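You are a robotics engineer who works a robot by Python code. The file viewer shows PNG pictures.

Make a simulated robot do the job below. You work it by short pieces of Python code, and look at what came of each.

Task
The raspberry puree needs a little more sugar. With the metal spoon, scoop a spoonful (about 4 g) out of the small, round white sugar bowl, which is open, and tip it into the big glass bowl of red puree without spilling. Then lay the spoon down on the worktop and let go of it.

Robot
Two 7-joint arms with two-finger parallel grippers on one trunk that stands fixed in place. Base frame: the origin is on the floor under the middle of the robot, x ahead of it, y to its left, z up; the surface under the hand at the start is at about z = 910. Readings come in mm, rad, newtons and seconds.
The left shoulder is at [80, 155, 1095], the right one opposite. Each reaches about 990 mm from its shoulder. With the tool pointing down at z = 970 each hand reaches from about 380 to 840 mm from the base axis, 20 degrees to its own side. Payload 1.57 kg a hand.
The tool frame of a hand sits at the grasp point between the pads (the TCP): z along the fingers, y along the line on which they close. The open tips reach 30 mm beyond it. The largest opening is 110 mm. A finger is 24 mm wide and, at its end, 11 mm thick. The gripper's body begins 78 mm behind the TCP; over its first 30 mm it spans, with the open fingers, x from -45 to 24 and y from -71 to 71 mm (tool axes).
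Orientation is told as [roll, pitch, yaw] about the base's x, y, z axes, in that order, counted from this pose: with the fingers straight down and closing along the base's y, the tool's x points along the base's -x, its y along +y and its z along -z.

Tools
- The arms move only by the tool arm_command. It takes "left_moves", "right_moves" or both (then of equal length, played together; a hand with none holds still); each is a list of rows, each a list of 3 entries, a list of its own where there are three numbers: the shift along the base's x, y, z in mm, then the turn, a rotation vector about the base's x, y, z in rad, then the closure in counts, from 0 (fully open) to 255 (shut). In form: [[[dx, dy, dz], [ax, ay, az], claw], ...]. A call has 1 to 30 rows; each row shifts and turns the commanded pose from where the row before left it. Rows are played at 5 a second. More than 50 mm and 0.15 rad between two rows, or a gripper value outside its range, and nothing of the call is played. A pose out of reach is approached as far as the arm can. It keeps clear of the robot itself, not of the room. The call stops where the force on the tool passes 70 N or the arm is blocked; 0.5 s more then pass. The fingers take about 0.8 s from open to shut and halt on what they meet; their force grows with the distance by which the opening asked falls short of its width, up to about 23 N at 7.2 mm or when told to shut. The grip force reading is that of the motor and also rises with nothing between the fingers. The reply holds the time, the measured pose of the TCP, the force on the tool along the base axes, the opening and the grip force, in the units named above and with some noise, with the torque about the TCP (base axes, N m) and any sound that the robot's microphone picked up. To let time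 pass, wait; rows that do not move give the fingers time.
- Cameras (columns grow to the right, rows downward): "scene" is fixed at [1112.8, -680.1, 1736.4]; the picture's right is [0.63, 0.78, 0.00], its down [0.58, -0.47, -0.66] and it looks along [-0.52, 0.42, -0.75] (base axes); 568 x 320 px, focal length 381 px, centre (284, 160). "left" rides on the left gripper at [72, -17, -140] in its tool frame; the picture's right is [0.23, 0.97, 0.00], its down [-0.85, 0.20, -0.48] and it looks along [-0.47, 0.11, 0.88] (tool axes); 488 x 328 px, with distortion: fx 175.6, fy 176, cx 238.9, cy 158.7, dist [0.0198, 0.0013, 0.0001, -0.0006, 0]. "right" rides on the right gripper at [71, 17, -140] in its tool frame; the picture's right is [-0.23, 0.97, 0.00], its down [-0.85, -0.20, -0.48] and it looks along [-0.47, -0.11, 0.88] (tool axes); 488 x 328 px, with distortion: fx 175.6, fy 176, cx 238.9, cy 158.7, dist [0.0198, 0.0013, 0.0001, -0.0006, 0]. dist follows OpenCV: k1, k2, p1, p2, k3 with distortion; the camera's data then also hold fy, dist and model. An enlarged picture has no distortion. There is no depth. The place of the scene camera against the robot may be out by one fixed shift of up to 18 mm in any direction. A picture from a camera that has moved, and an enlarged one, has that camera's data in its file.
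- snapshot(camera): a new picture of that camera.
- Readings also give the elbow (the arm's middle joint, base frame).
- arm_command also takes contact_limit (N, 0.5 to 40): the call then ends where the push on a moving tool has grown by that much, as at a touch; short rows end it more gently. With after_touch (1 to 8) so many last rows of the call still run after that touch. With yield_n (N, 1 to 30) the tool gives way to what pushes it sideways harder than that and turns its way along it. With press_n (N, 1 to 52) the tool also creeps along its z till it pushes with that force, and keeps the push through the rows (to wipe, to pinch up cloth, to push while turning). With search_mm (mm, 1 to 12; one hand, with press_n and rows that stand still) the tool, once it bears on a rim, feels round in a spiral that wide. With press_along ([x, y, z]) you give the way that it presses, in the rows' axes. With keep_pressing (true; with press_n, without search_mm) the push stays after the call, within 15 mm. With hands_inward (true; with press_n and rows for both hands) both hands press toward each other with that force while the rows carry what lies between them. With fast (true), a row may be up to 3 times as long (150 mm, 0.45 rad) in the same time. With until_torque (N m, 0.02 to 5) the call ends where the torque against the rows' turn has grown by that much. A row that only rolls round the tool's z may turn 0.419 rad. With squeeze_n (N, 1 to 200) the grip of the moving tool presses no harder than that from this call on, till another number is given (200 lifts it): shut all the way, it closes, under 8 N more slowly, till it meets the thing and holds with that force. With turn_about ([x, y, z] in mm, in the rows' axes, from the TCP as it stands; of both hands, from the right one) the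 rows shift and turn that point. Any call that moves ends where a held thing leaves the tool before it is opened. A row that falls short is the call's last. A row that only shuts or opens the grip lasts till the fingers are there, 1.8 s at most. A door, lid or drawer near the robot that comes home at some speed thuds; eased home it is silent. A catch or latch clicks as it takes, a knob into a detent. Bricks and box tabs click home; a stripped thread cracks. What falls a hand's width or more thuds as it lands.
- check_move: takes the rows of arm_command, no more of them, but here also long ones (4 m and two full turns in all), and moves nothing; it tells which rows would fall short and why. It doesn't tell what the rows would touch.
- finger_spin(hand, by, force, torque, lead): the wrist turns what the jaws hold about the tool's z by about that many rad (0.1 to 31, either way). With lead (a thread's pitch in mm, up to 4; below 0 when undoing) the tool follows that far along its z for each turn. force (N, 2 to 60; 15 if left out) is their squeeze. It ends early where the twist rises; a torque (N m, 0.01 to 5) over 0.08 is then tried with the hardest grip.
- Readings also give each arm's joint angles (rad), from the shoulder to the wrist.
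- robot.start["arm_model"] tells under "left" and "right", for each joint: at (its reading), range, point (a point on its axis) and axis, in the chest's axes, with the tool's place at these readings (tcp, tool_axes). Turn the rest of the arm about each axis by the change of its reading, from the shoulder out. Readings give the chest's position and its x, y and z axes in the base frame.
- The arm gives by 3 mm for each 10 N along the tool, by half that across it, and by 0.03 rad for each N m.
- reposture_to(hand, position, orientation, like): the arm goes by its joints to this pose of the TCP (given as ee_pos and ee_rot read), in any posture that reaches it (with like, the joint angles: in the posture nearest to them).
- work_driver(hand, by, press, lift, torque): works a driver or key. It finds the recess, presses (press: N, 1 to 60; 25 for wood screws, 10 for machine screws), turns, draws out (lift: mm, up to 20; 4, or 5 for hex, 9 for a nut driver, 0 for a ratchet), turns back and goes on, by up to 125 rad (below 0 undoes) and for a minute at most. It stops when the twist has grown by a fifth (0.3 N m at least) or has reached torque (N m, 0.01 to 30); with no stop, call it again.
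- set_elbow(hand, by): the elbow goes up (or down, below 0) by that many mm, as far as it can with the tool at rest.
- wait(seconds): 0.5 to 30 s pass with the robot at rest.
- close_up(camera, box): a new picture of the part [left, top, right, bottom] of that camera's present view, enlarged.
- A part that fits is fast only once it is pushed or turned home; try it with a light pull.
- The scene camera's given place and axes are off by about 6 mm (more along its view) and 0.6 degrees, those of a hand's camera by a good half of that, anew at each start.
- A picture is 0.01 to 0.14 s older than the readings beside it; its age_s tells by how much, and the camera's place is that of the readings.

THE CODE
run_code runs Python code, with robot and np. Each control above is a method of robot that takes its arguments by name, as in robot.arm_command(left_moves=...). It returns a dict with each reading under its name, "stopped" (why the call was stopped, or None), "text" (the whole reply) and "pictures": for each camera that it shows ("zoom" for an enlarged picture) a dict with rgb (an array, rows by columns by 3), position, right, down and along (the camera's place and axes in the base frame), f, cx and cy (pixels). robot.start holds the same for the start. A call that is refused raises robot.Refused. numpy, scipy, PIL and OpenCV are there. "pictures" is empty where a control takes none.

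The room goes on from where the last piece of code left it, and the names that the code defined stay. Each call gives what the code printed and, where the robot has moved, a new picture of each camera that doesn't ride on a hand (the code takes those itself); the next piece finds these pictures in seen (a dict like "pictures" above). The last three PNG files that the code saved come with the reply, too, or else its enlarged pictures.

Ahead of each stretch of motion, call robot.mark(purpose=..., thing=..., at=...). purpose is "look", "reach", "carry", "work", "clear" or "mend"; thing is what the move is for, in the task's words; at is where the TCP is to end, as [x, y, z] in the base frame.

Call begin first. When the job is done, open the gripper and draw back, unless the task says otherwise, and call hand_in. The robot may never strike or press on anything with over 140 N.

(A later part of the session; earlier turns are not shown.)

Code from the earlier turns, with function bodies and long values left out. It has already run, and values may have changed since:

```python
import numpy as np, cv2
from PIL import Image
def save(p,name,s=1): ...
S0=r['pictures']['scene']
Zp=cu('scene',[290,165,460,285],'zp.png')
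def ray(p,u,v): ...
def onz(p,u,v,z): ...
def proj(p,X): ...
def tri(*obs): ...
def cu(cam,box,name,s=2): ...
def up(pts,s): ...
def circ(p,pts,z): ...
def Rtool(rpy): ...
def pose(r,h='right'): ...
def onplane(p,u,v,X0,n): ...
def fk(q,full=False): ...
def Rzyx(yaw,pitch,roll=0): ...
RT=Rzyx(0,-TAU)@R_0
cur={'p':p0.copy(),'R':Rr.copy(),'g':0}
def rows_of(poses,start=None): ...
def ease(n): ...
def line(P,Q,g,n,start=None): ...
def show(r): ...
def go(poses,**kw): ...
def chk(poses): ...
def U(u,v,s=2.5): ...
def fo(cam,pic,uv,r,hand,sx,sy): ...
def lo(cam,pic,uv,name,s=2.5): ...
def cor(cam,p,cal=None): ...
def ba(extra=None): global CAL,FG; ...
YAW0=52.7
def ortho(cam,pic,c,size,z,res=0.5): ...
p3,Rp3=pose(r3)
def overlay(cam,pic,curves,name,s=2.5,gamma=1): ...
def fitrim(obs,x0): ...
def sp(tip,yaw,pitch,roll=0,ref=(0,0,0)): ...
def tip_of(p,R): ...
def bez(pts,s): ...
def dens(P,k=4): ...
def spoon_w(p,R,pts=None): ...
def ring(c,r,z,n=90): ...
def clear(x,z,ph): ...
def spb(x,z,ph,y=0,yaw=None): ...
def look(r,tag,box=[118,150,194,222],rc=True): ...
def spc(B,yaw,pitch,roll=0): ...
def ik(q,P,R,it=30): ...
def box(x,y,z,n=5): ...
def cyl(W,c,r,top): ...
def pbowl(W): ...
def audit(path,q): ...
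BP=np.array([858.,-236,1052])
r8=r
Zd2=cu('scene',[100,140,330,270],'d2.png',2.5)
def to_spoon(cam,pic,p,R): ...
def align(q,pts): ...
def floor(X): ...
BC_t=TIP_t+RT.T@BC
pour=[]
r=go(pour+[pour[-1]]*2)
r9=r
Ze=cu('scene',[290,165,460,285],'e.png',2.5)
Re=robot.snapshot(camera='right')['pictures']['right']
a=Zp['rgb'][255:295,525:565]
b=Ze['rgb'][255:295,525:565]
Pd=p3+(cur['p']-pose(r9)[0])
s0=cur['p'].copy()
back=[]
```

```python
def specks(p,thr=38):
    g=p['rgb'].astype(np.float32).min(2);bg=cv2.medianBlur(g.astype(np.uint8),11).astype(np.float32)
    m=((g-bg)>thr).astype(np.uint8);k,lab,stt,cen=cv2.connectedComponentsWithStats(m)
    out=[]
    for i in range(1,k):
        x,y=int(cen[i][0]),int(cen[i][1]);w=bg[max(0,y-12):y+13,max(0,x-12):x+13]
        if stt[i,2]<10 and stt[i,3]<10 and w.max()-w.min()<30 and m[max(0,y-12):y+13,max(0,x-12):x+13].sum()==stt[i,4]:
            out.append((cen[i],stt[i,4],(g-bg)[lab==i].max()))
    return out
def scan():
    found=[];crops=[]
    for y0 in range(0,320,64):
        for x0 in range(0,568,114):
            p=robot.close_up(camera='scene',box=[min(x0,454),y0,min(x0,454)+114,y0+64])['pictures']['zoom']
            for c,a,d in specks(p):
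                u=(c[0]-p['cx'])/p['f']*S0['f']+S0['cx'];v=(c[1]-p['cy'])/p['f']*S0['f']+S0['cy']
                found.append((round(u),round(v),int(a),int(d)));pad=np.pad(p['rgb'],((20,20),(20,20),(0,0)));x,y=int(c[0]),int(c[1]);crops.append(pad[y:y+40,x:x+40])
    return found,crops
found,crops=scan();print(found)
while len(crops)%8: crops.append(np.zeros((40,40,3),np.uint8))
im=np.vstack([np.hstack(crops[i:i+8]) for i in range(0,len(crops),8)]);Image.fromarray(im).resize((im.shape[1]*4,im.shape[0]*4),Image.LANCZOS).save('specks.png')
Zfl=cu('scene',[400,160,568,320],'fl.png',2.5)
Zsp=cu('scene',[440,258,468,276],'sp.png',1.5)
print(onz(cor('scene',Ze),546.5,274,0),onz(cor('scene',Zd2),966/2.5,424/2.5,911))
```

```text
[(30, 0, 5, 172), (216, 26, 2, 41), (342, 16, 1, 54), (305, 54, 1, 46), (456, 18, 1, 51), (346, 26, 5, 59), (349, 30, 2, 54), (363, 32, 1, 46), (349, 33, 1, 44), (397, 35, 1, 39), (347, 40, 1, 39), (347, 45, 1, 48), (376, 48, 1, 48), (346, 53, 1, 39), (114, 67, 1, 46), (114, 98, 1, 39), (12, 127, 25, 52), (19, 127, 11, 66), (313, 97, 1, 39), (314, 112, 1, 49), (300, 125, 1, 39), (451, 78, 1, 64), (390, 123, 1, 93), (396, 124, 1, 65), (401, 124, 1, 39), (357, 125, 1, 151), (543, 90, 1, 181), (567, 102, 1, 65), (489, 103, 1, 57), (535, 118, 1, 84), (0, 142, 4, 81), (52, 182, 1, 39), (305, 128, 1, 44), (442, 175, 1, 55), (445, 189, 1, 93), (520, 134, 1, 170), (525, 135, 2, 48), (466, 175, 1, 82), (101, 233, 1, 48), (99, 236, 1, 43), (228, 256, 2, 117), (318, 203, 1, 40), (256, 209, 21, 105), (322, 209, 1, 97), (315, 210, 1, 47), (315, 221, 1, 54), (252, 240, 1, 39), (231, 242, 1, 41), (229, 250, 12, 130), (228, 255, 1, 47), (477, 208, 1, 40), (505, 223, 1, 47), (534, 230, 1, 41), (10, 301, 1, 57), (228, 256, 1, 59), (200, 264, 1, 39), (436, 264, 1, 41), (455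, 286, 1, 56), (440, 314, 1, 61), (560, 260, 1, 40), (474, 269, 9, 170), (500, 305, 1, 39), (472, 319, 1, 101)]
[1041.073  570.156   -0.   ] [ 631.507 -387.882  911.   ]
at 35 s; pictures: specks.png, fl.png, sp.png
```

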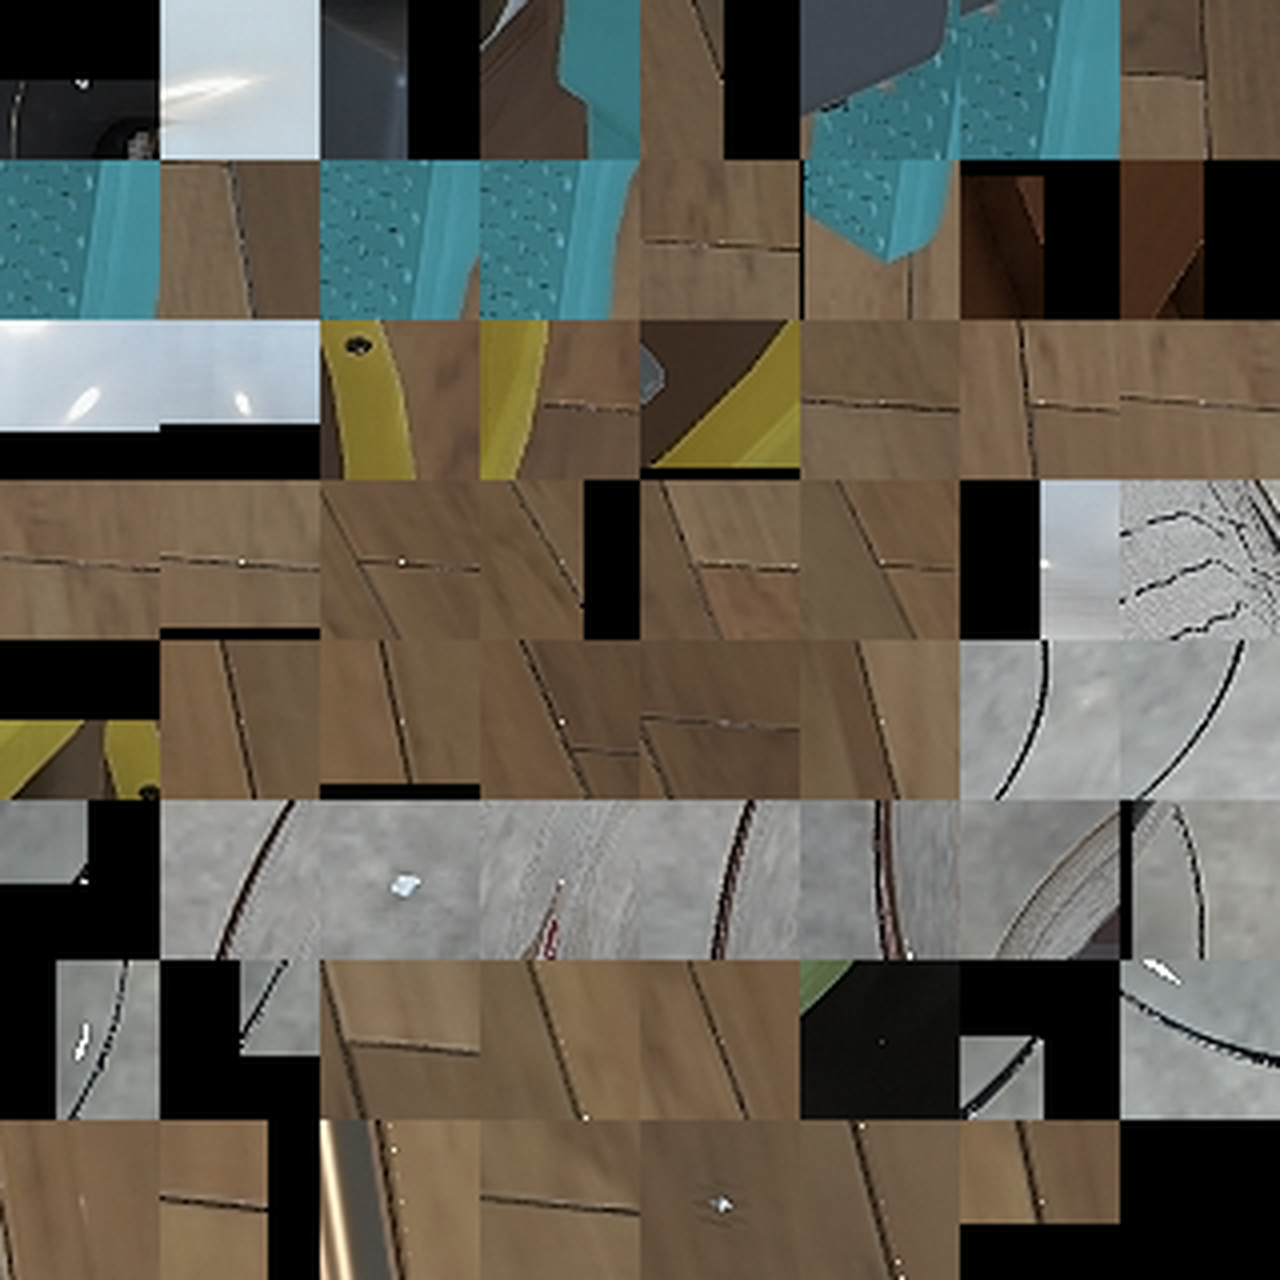

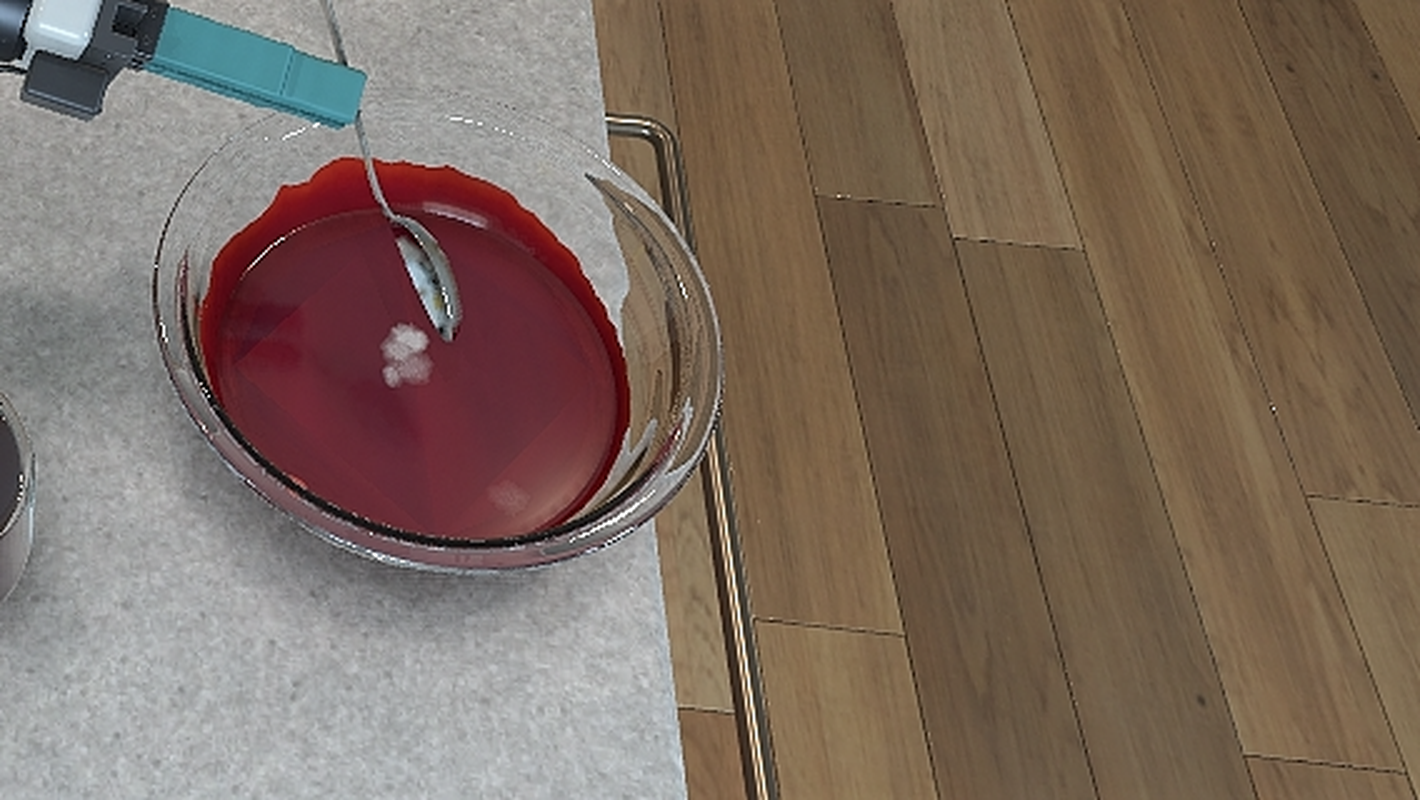

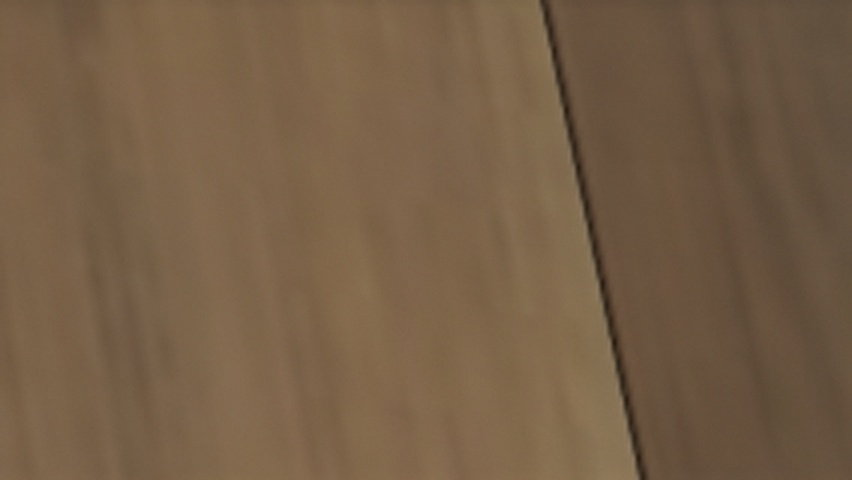

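```python
found=[];crops=[]
for y0 in range(0,270,54):
    for x0 in range(0,488,80):
        b=[min(x0,408),y0,min(x0,408)+80,y0+54]
        if y0>=216 and x0<400: continue
        p=robot.close_up(camera='left',box=b)['pictures']['zoom']
        for c,a,d in specks(p,45):
            if a<2: continue
            found.append((b[:2],c.round().tolist(),int(a),int(d)));pad=np.pad(p['rgb'],((20,20),(20,20),(0,0)));x,y=int(c[0]),int(c[1]);crops.append(pad[y:y+40,x:x+40])
print(found)
while len(crops)%8 or not crops: crops.append(np.zeros((40,40,3),np.uint8))
im=np.vstack([np.hstack(crops[i:i+8]) for i in range(0,len(crops),8)]);Image.fromarray(im).resize((im.shape[1]*4,im.shape[0]*4),Image.LANCZOS).save('specks.png')
Zsp=cu('scene',[460,260,488,278],'sp.png',1.5)
Zrp=cu('right',[160,95,300,215],'rp.png',2.5)
```

```text
[([80, 108], [56.0, 59.0], 14, 92)]
at 35 s; pictures: specks.png, sp.png, rp.png
```

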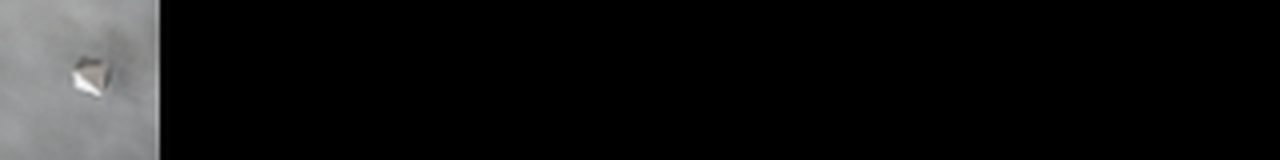

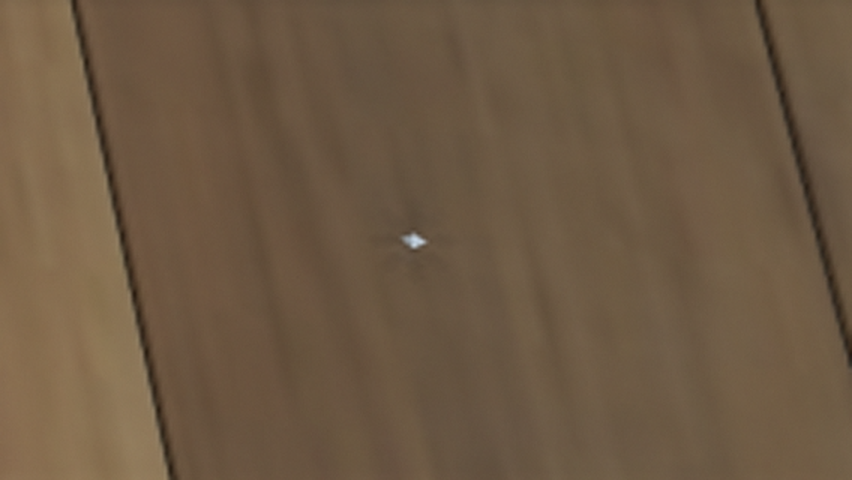

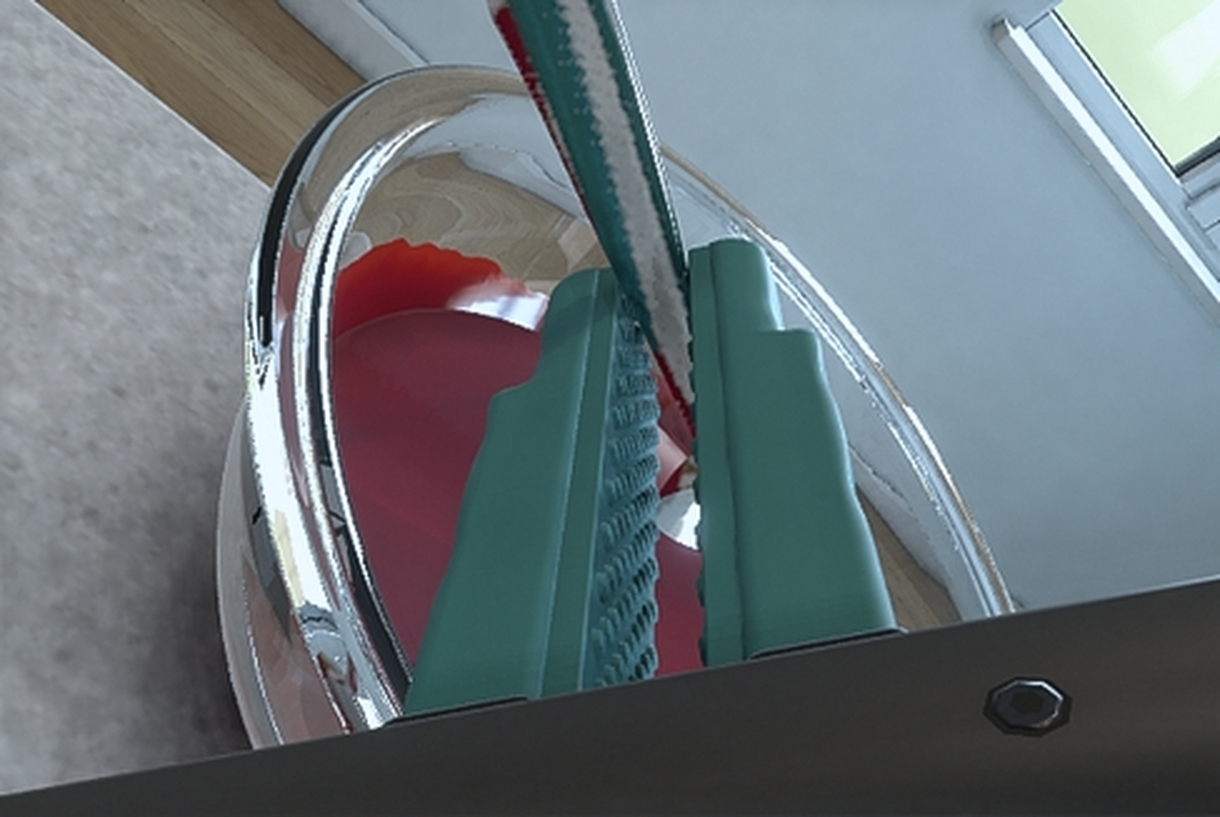

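```python
back=[]
for s in ease(28):
    f=min(1,s/0.8);fp=1-(1-min(1,s/0.55))**2;fy=min(1,s/0.9)
    R=Rzyx(-12+(YAW0+12)*fy,30*(1-fp),100*(1-f)**1.2)@RT
    back.append((bez([s0,s0+[-50,0,45],Pd+[50,-20,130],Pd+[0,0,70],Pd+[0,0,4]],s),R,255))
chk(back)
robot.mark(purpose='carry',thing='metal spoon back to the worktop',at=[float(x) for x in Pd])
r=go(back)
r=go([(Pd+[0,0,2],back[-1][1],255),(Pd+[0,0,0.2],back[-1][1],255)],contact_limit=3);r10=r
Zg1=cu('scene',[262,125,352,175],'g1.png',2.5)
```

```text
max step 17.23559814884243 0.1455564800941135 28
every row is in reach
{'stopped': None, 'time_s': 41.2, 'right_ee_pos': [553.3, -186.9, 945.0], 'right_ee_rot': [0.004, -0.694, 0.912], 'right_wrist_force': [-0.1, -0.5, -1.1], 'right_wrist_torque': [0.0, 0.02, 0.0], 'right_opening': 8.7, 'right_finger_force': 23.3, 'right_joint angles': [0.372, 0.417, -0.003, 2.194, 1.14, 0.581, -2.321], 'right_elbow': [259.4, -284.3, 1420.7]}
cmd [ 553.782 -186.812  944.7  ] err [-0.482 -0.088  0.3  ] [-0.001  0.005 -0.005]
{'stopped': None, 'time_s': 41.9, 'right_ee_pos': [553.2, -186.7, 941.2], 'right_ee_rot': [0.003, -0.698, 0.912], 'right_wrist_force': [0.3, -0.5, -0.2], 'right_wrist_torque': [0.03, 0.0, 0.01], 'right_opening': 8.7, 'right_finger_force': 22.9, 'right_joint angles': [0.377, 0.426, 0.002, 2.196, 1.155, 0.578, -2.34], 'right_elbow': [263.6, -280.7, 1421.3]}
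cmd [ 553.782 -186.812  940.9  ] err [-0.582  0.112  0.3  ] [ 0.001  0.002 -0.006]
at 42 s; pictures: scene, g1.png
```

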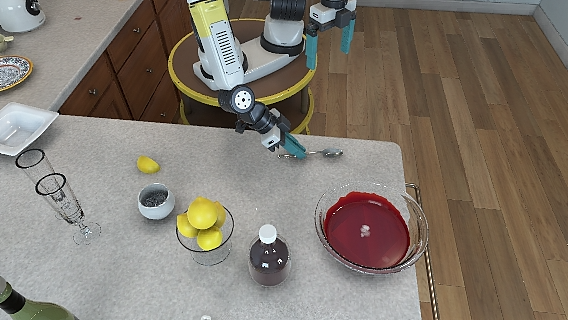

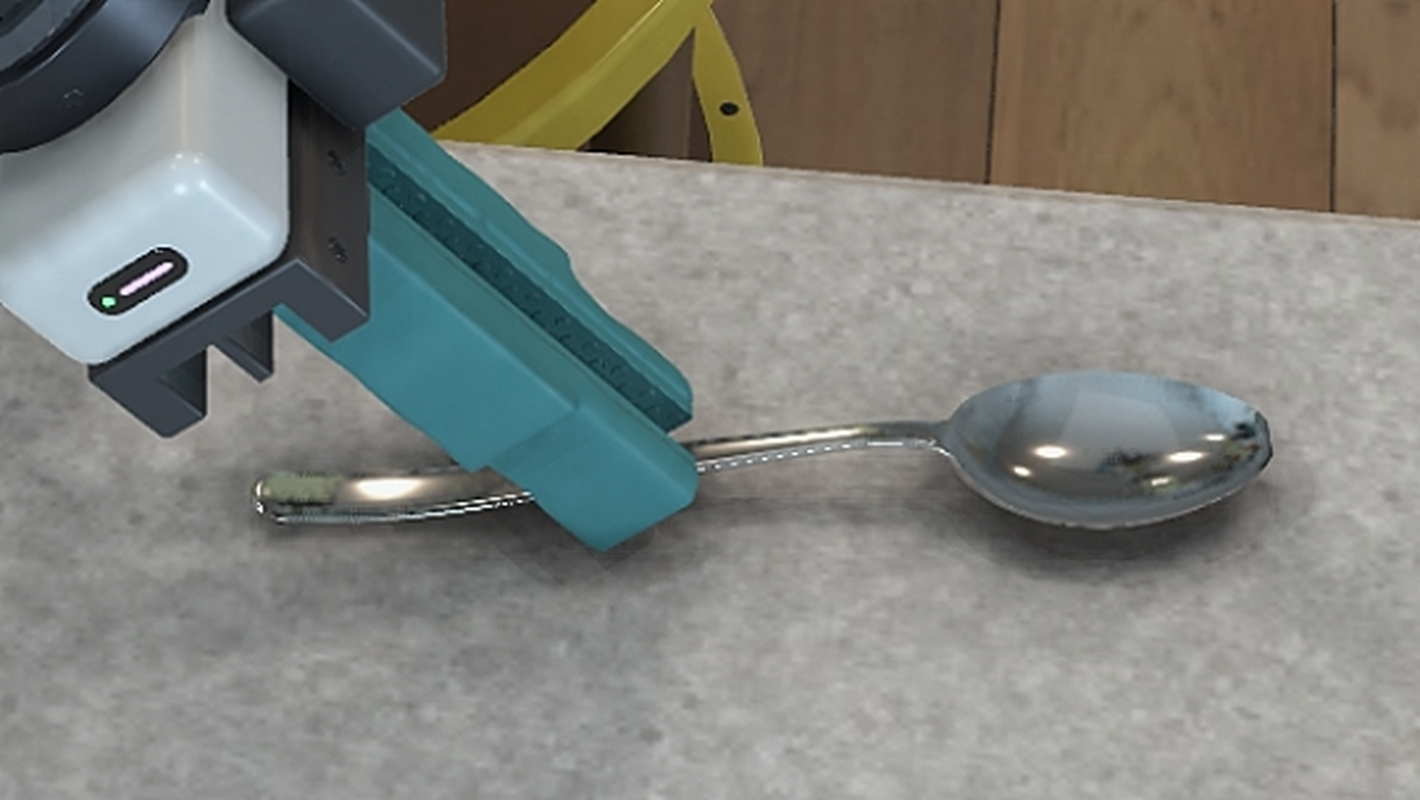

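```python
P=cur['p'].copy();R=cur['R'].copy();Pe=P+[-35,-45,135]
robot.mark(purpose='clear',thing='metal spoon',at=[float(x) for x in Pe])
path=[(P,R,200),(P,R,170),(P,R,150),(P,R,140),(P,R,130)]+[(bez([P,P+[0,0,60],Pe],s),R,130*(1-s)) for s in ease(8)]
r=go(path)
Zh1=cu('scene',[250,115,370,185],'h1.png',2)
Zh3=cu('scene',[110,140,440,300],'h2.png',2.5)
Rf=robot.snapshot(camera='right')['pictures']['right'];save(Rf,'h3.png',2)
```

```text
{'stopped': None, 'time_s': 45.7, 'right_ee_pos': [518.2, -231.4, 1077.1], 'right_ee_rot': [0.003, -0.698, 0.912], 'right_wrist_force': [0.2, 0.0, 0.5], 'right_wrist_torque': [-0.03, -0.01, 0.01], 'right_opening': 107.5, 'right_finger_force': 0.0, 'right_joint angles': [0.354, 0.119, -0.119, 2.121, 0.773, 0.862, -1.929], 'right_elbow': [160.2, -249.7, 1469.6]}
cmd [ 518.782 -231.812 1075.9  ] err [-0.582  0.412  1.2  ] [ 0.001  0.002 -0.006]
at 46 s; pictures: scene, h1.png, h2.png, h3.png
```

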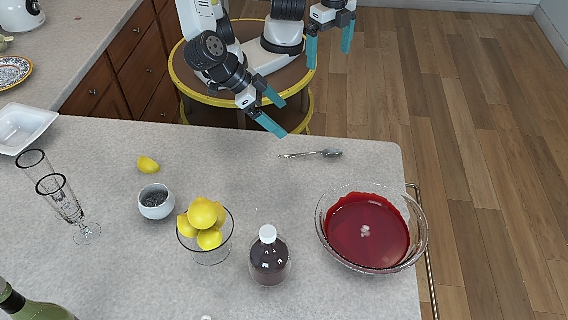

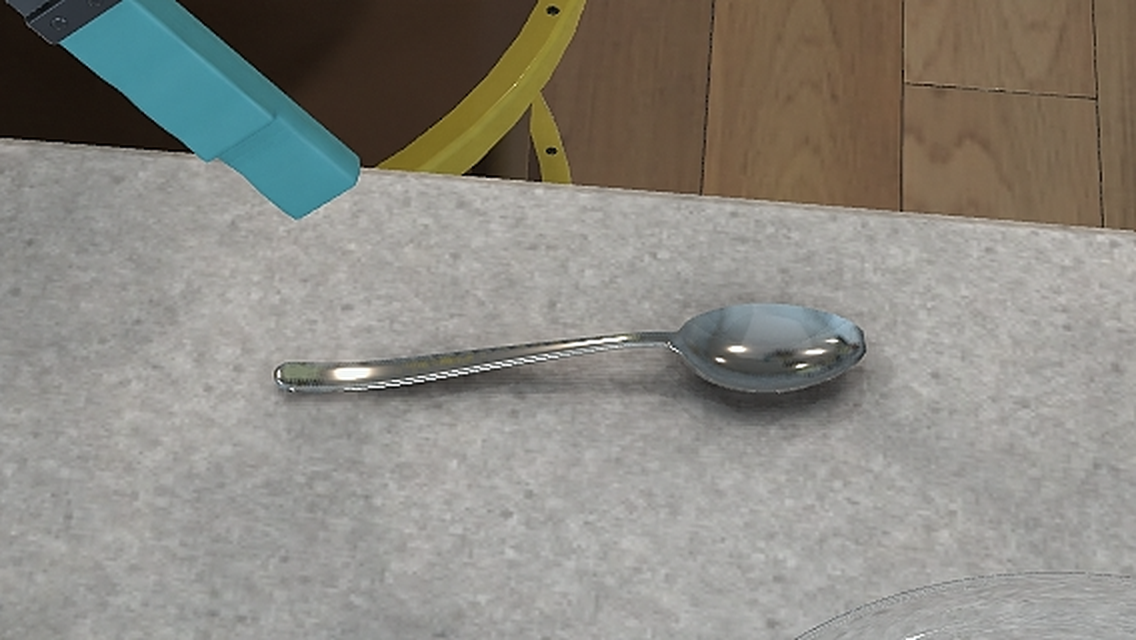

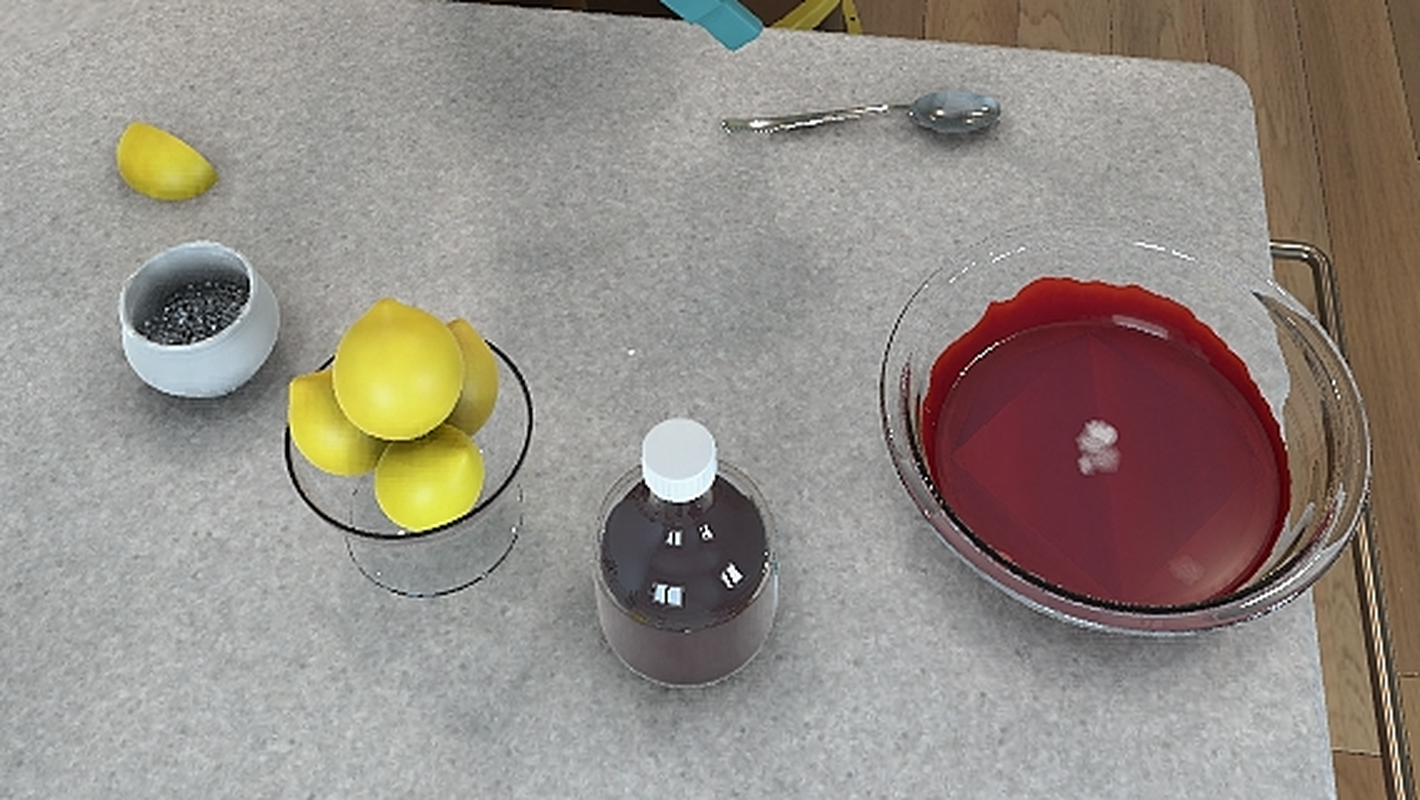

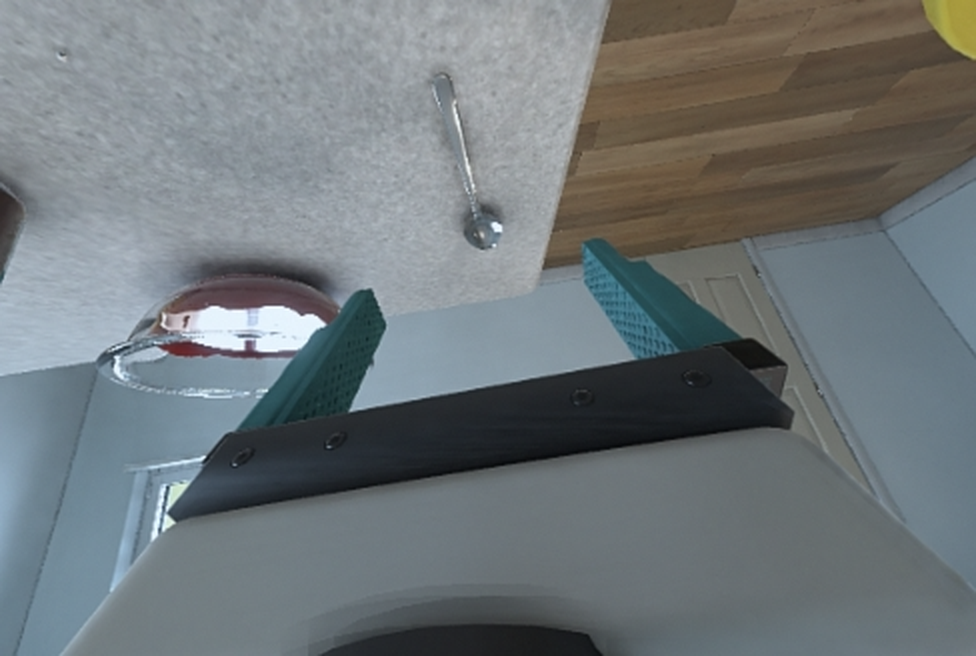

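```python
Zx=cu('right',[35,105,205,205],'x1.png',2.5)
Zx2=cu('right',[0,0,190,128],'x2.png',2.5)
```

```text
at 46 s; pictures: x1.png, x2.png
```

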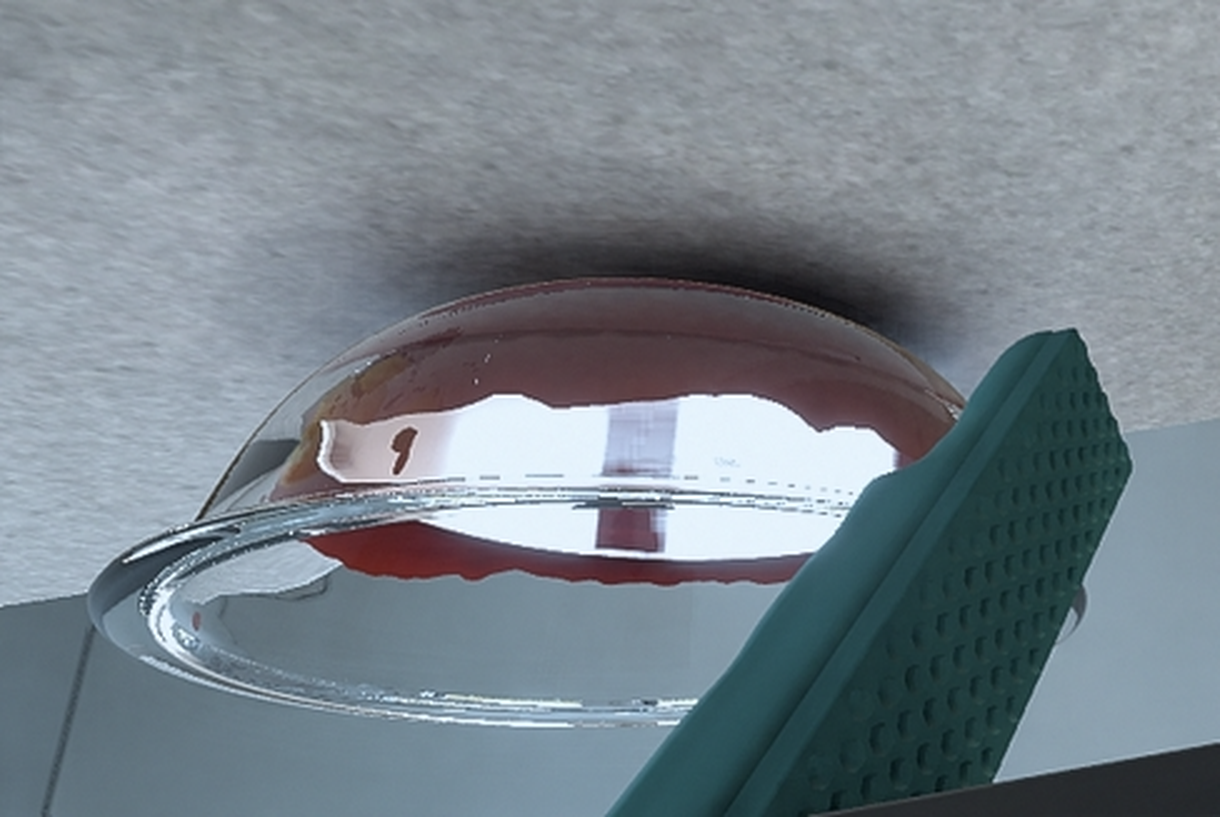

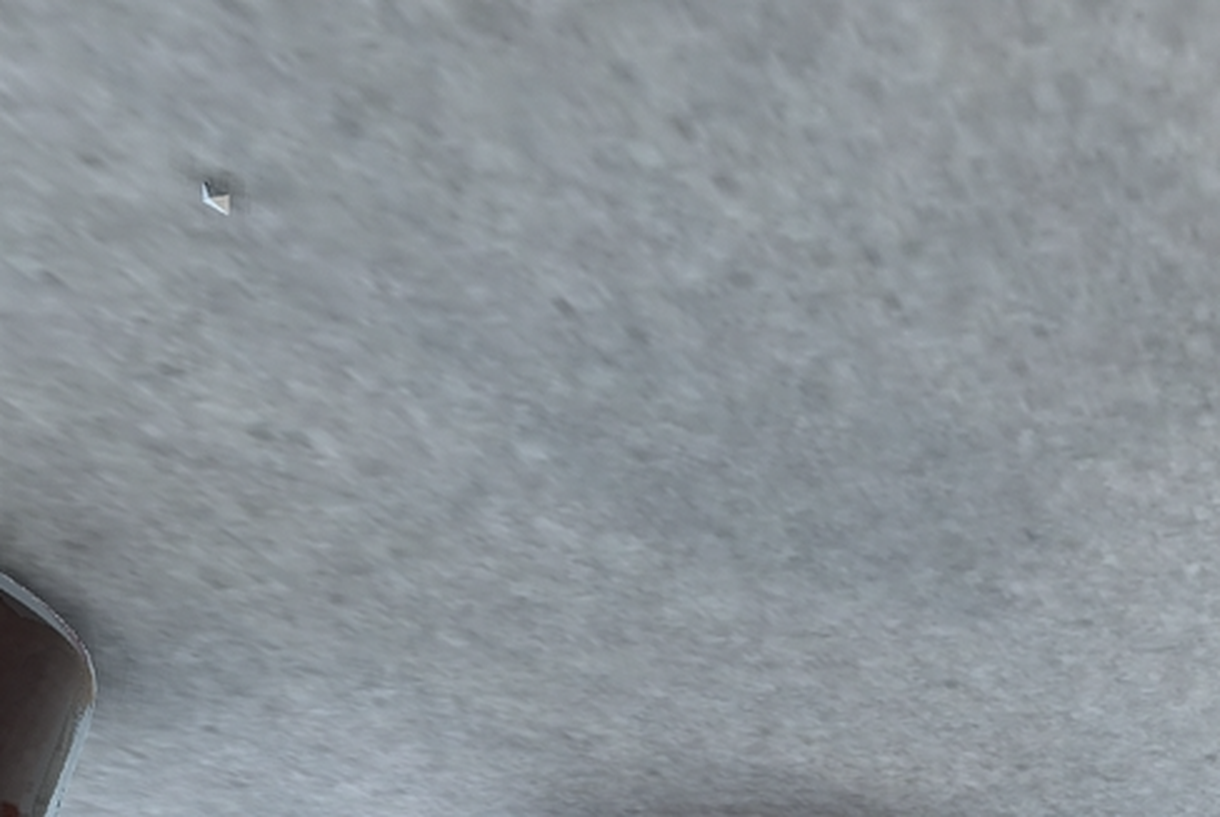

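Request:
hand_in()

```text
Handed in.
```

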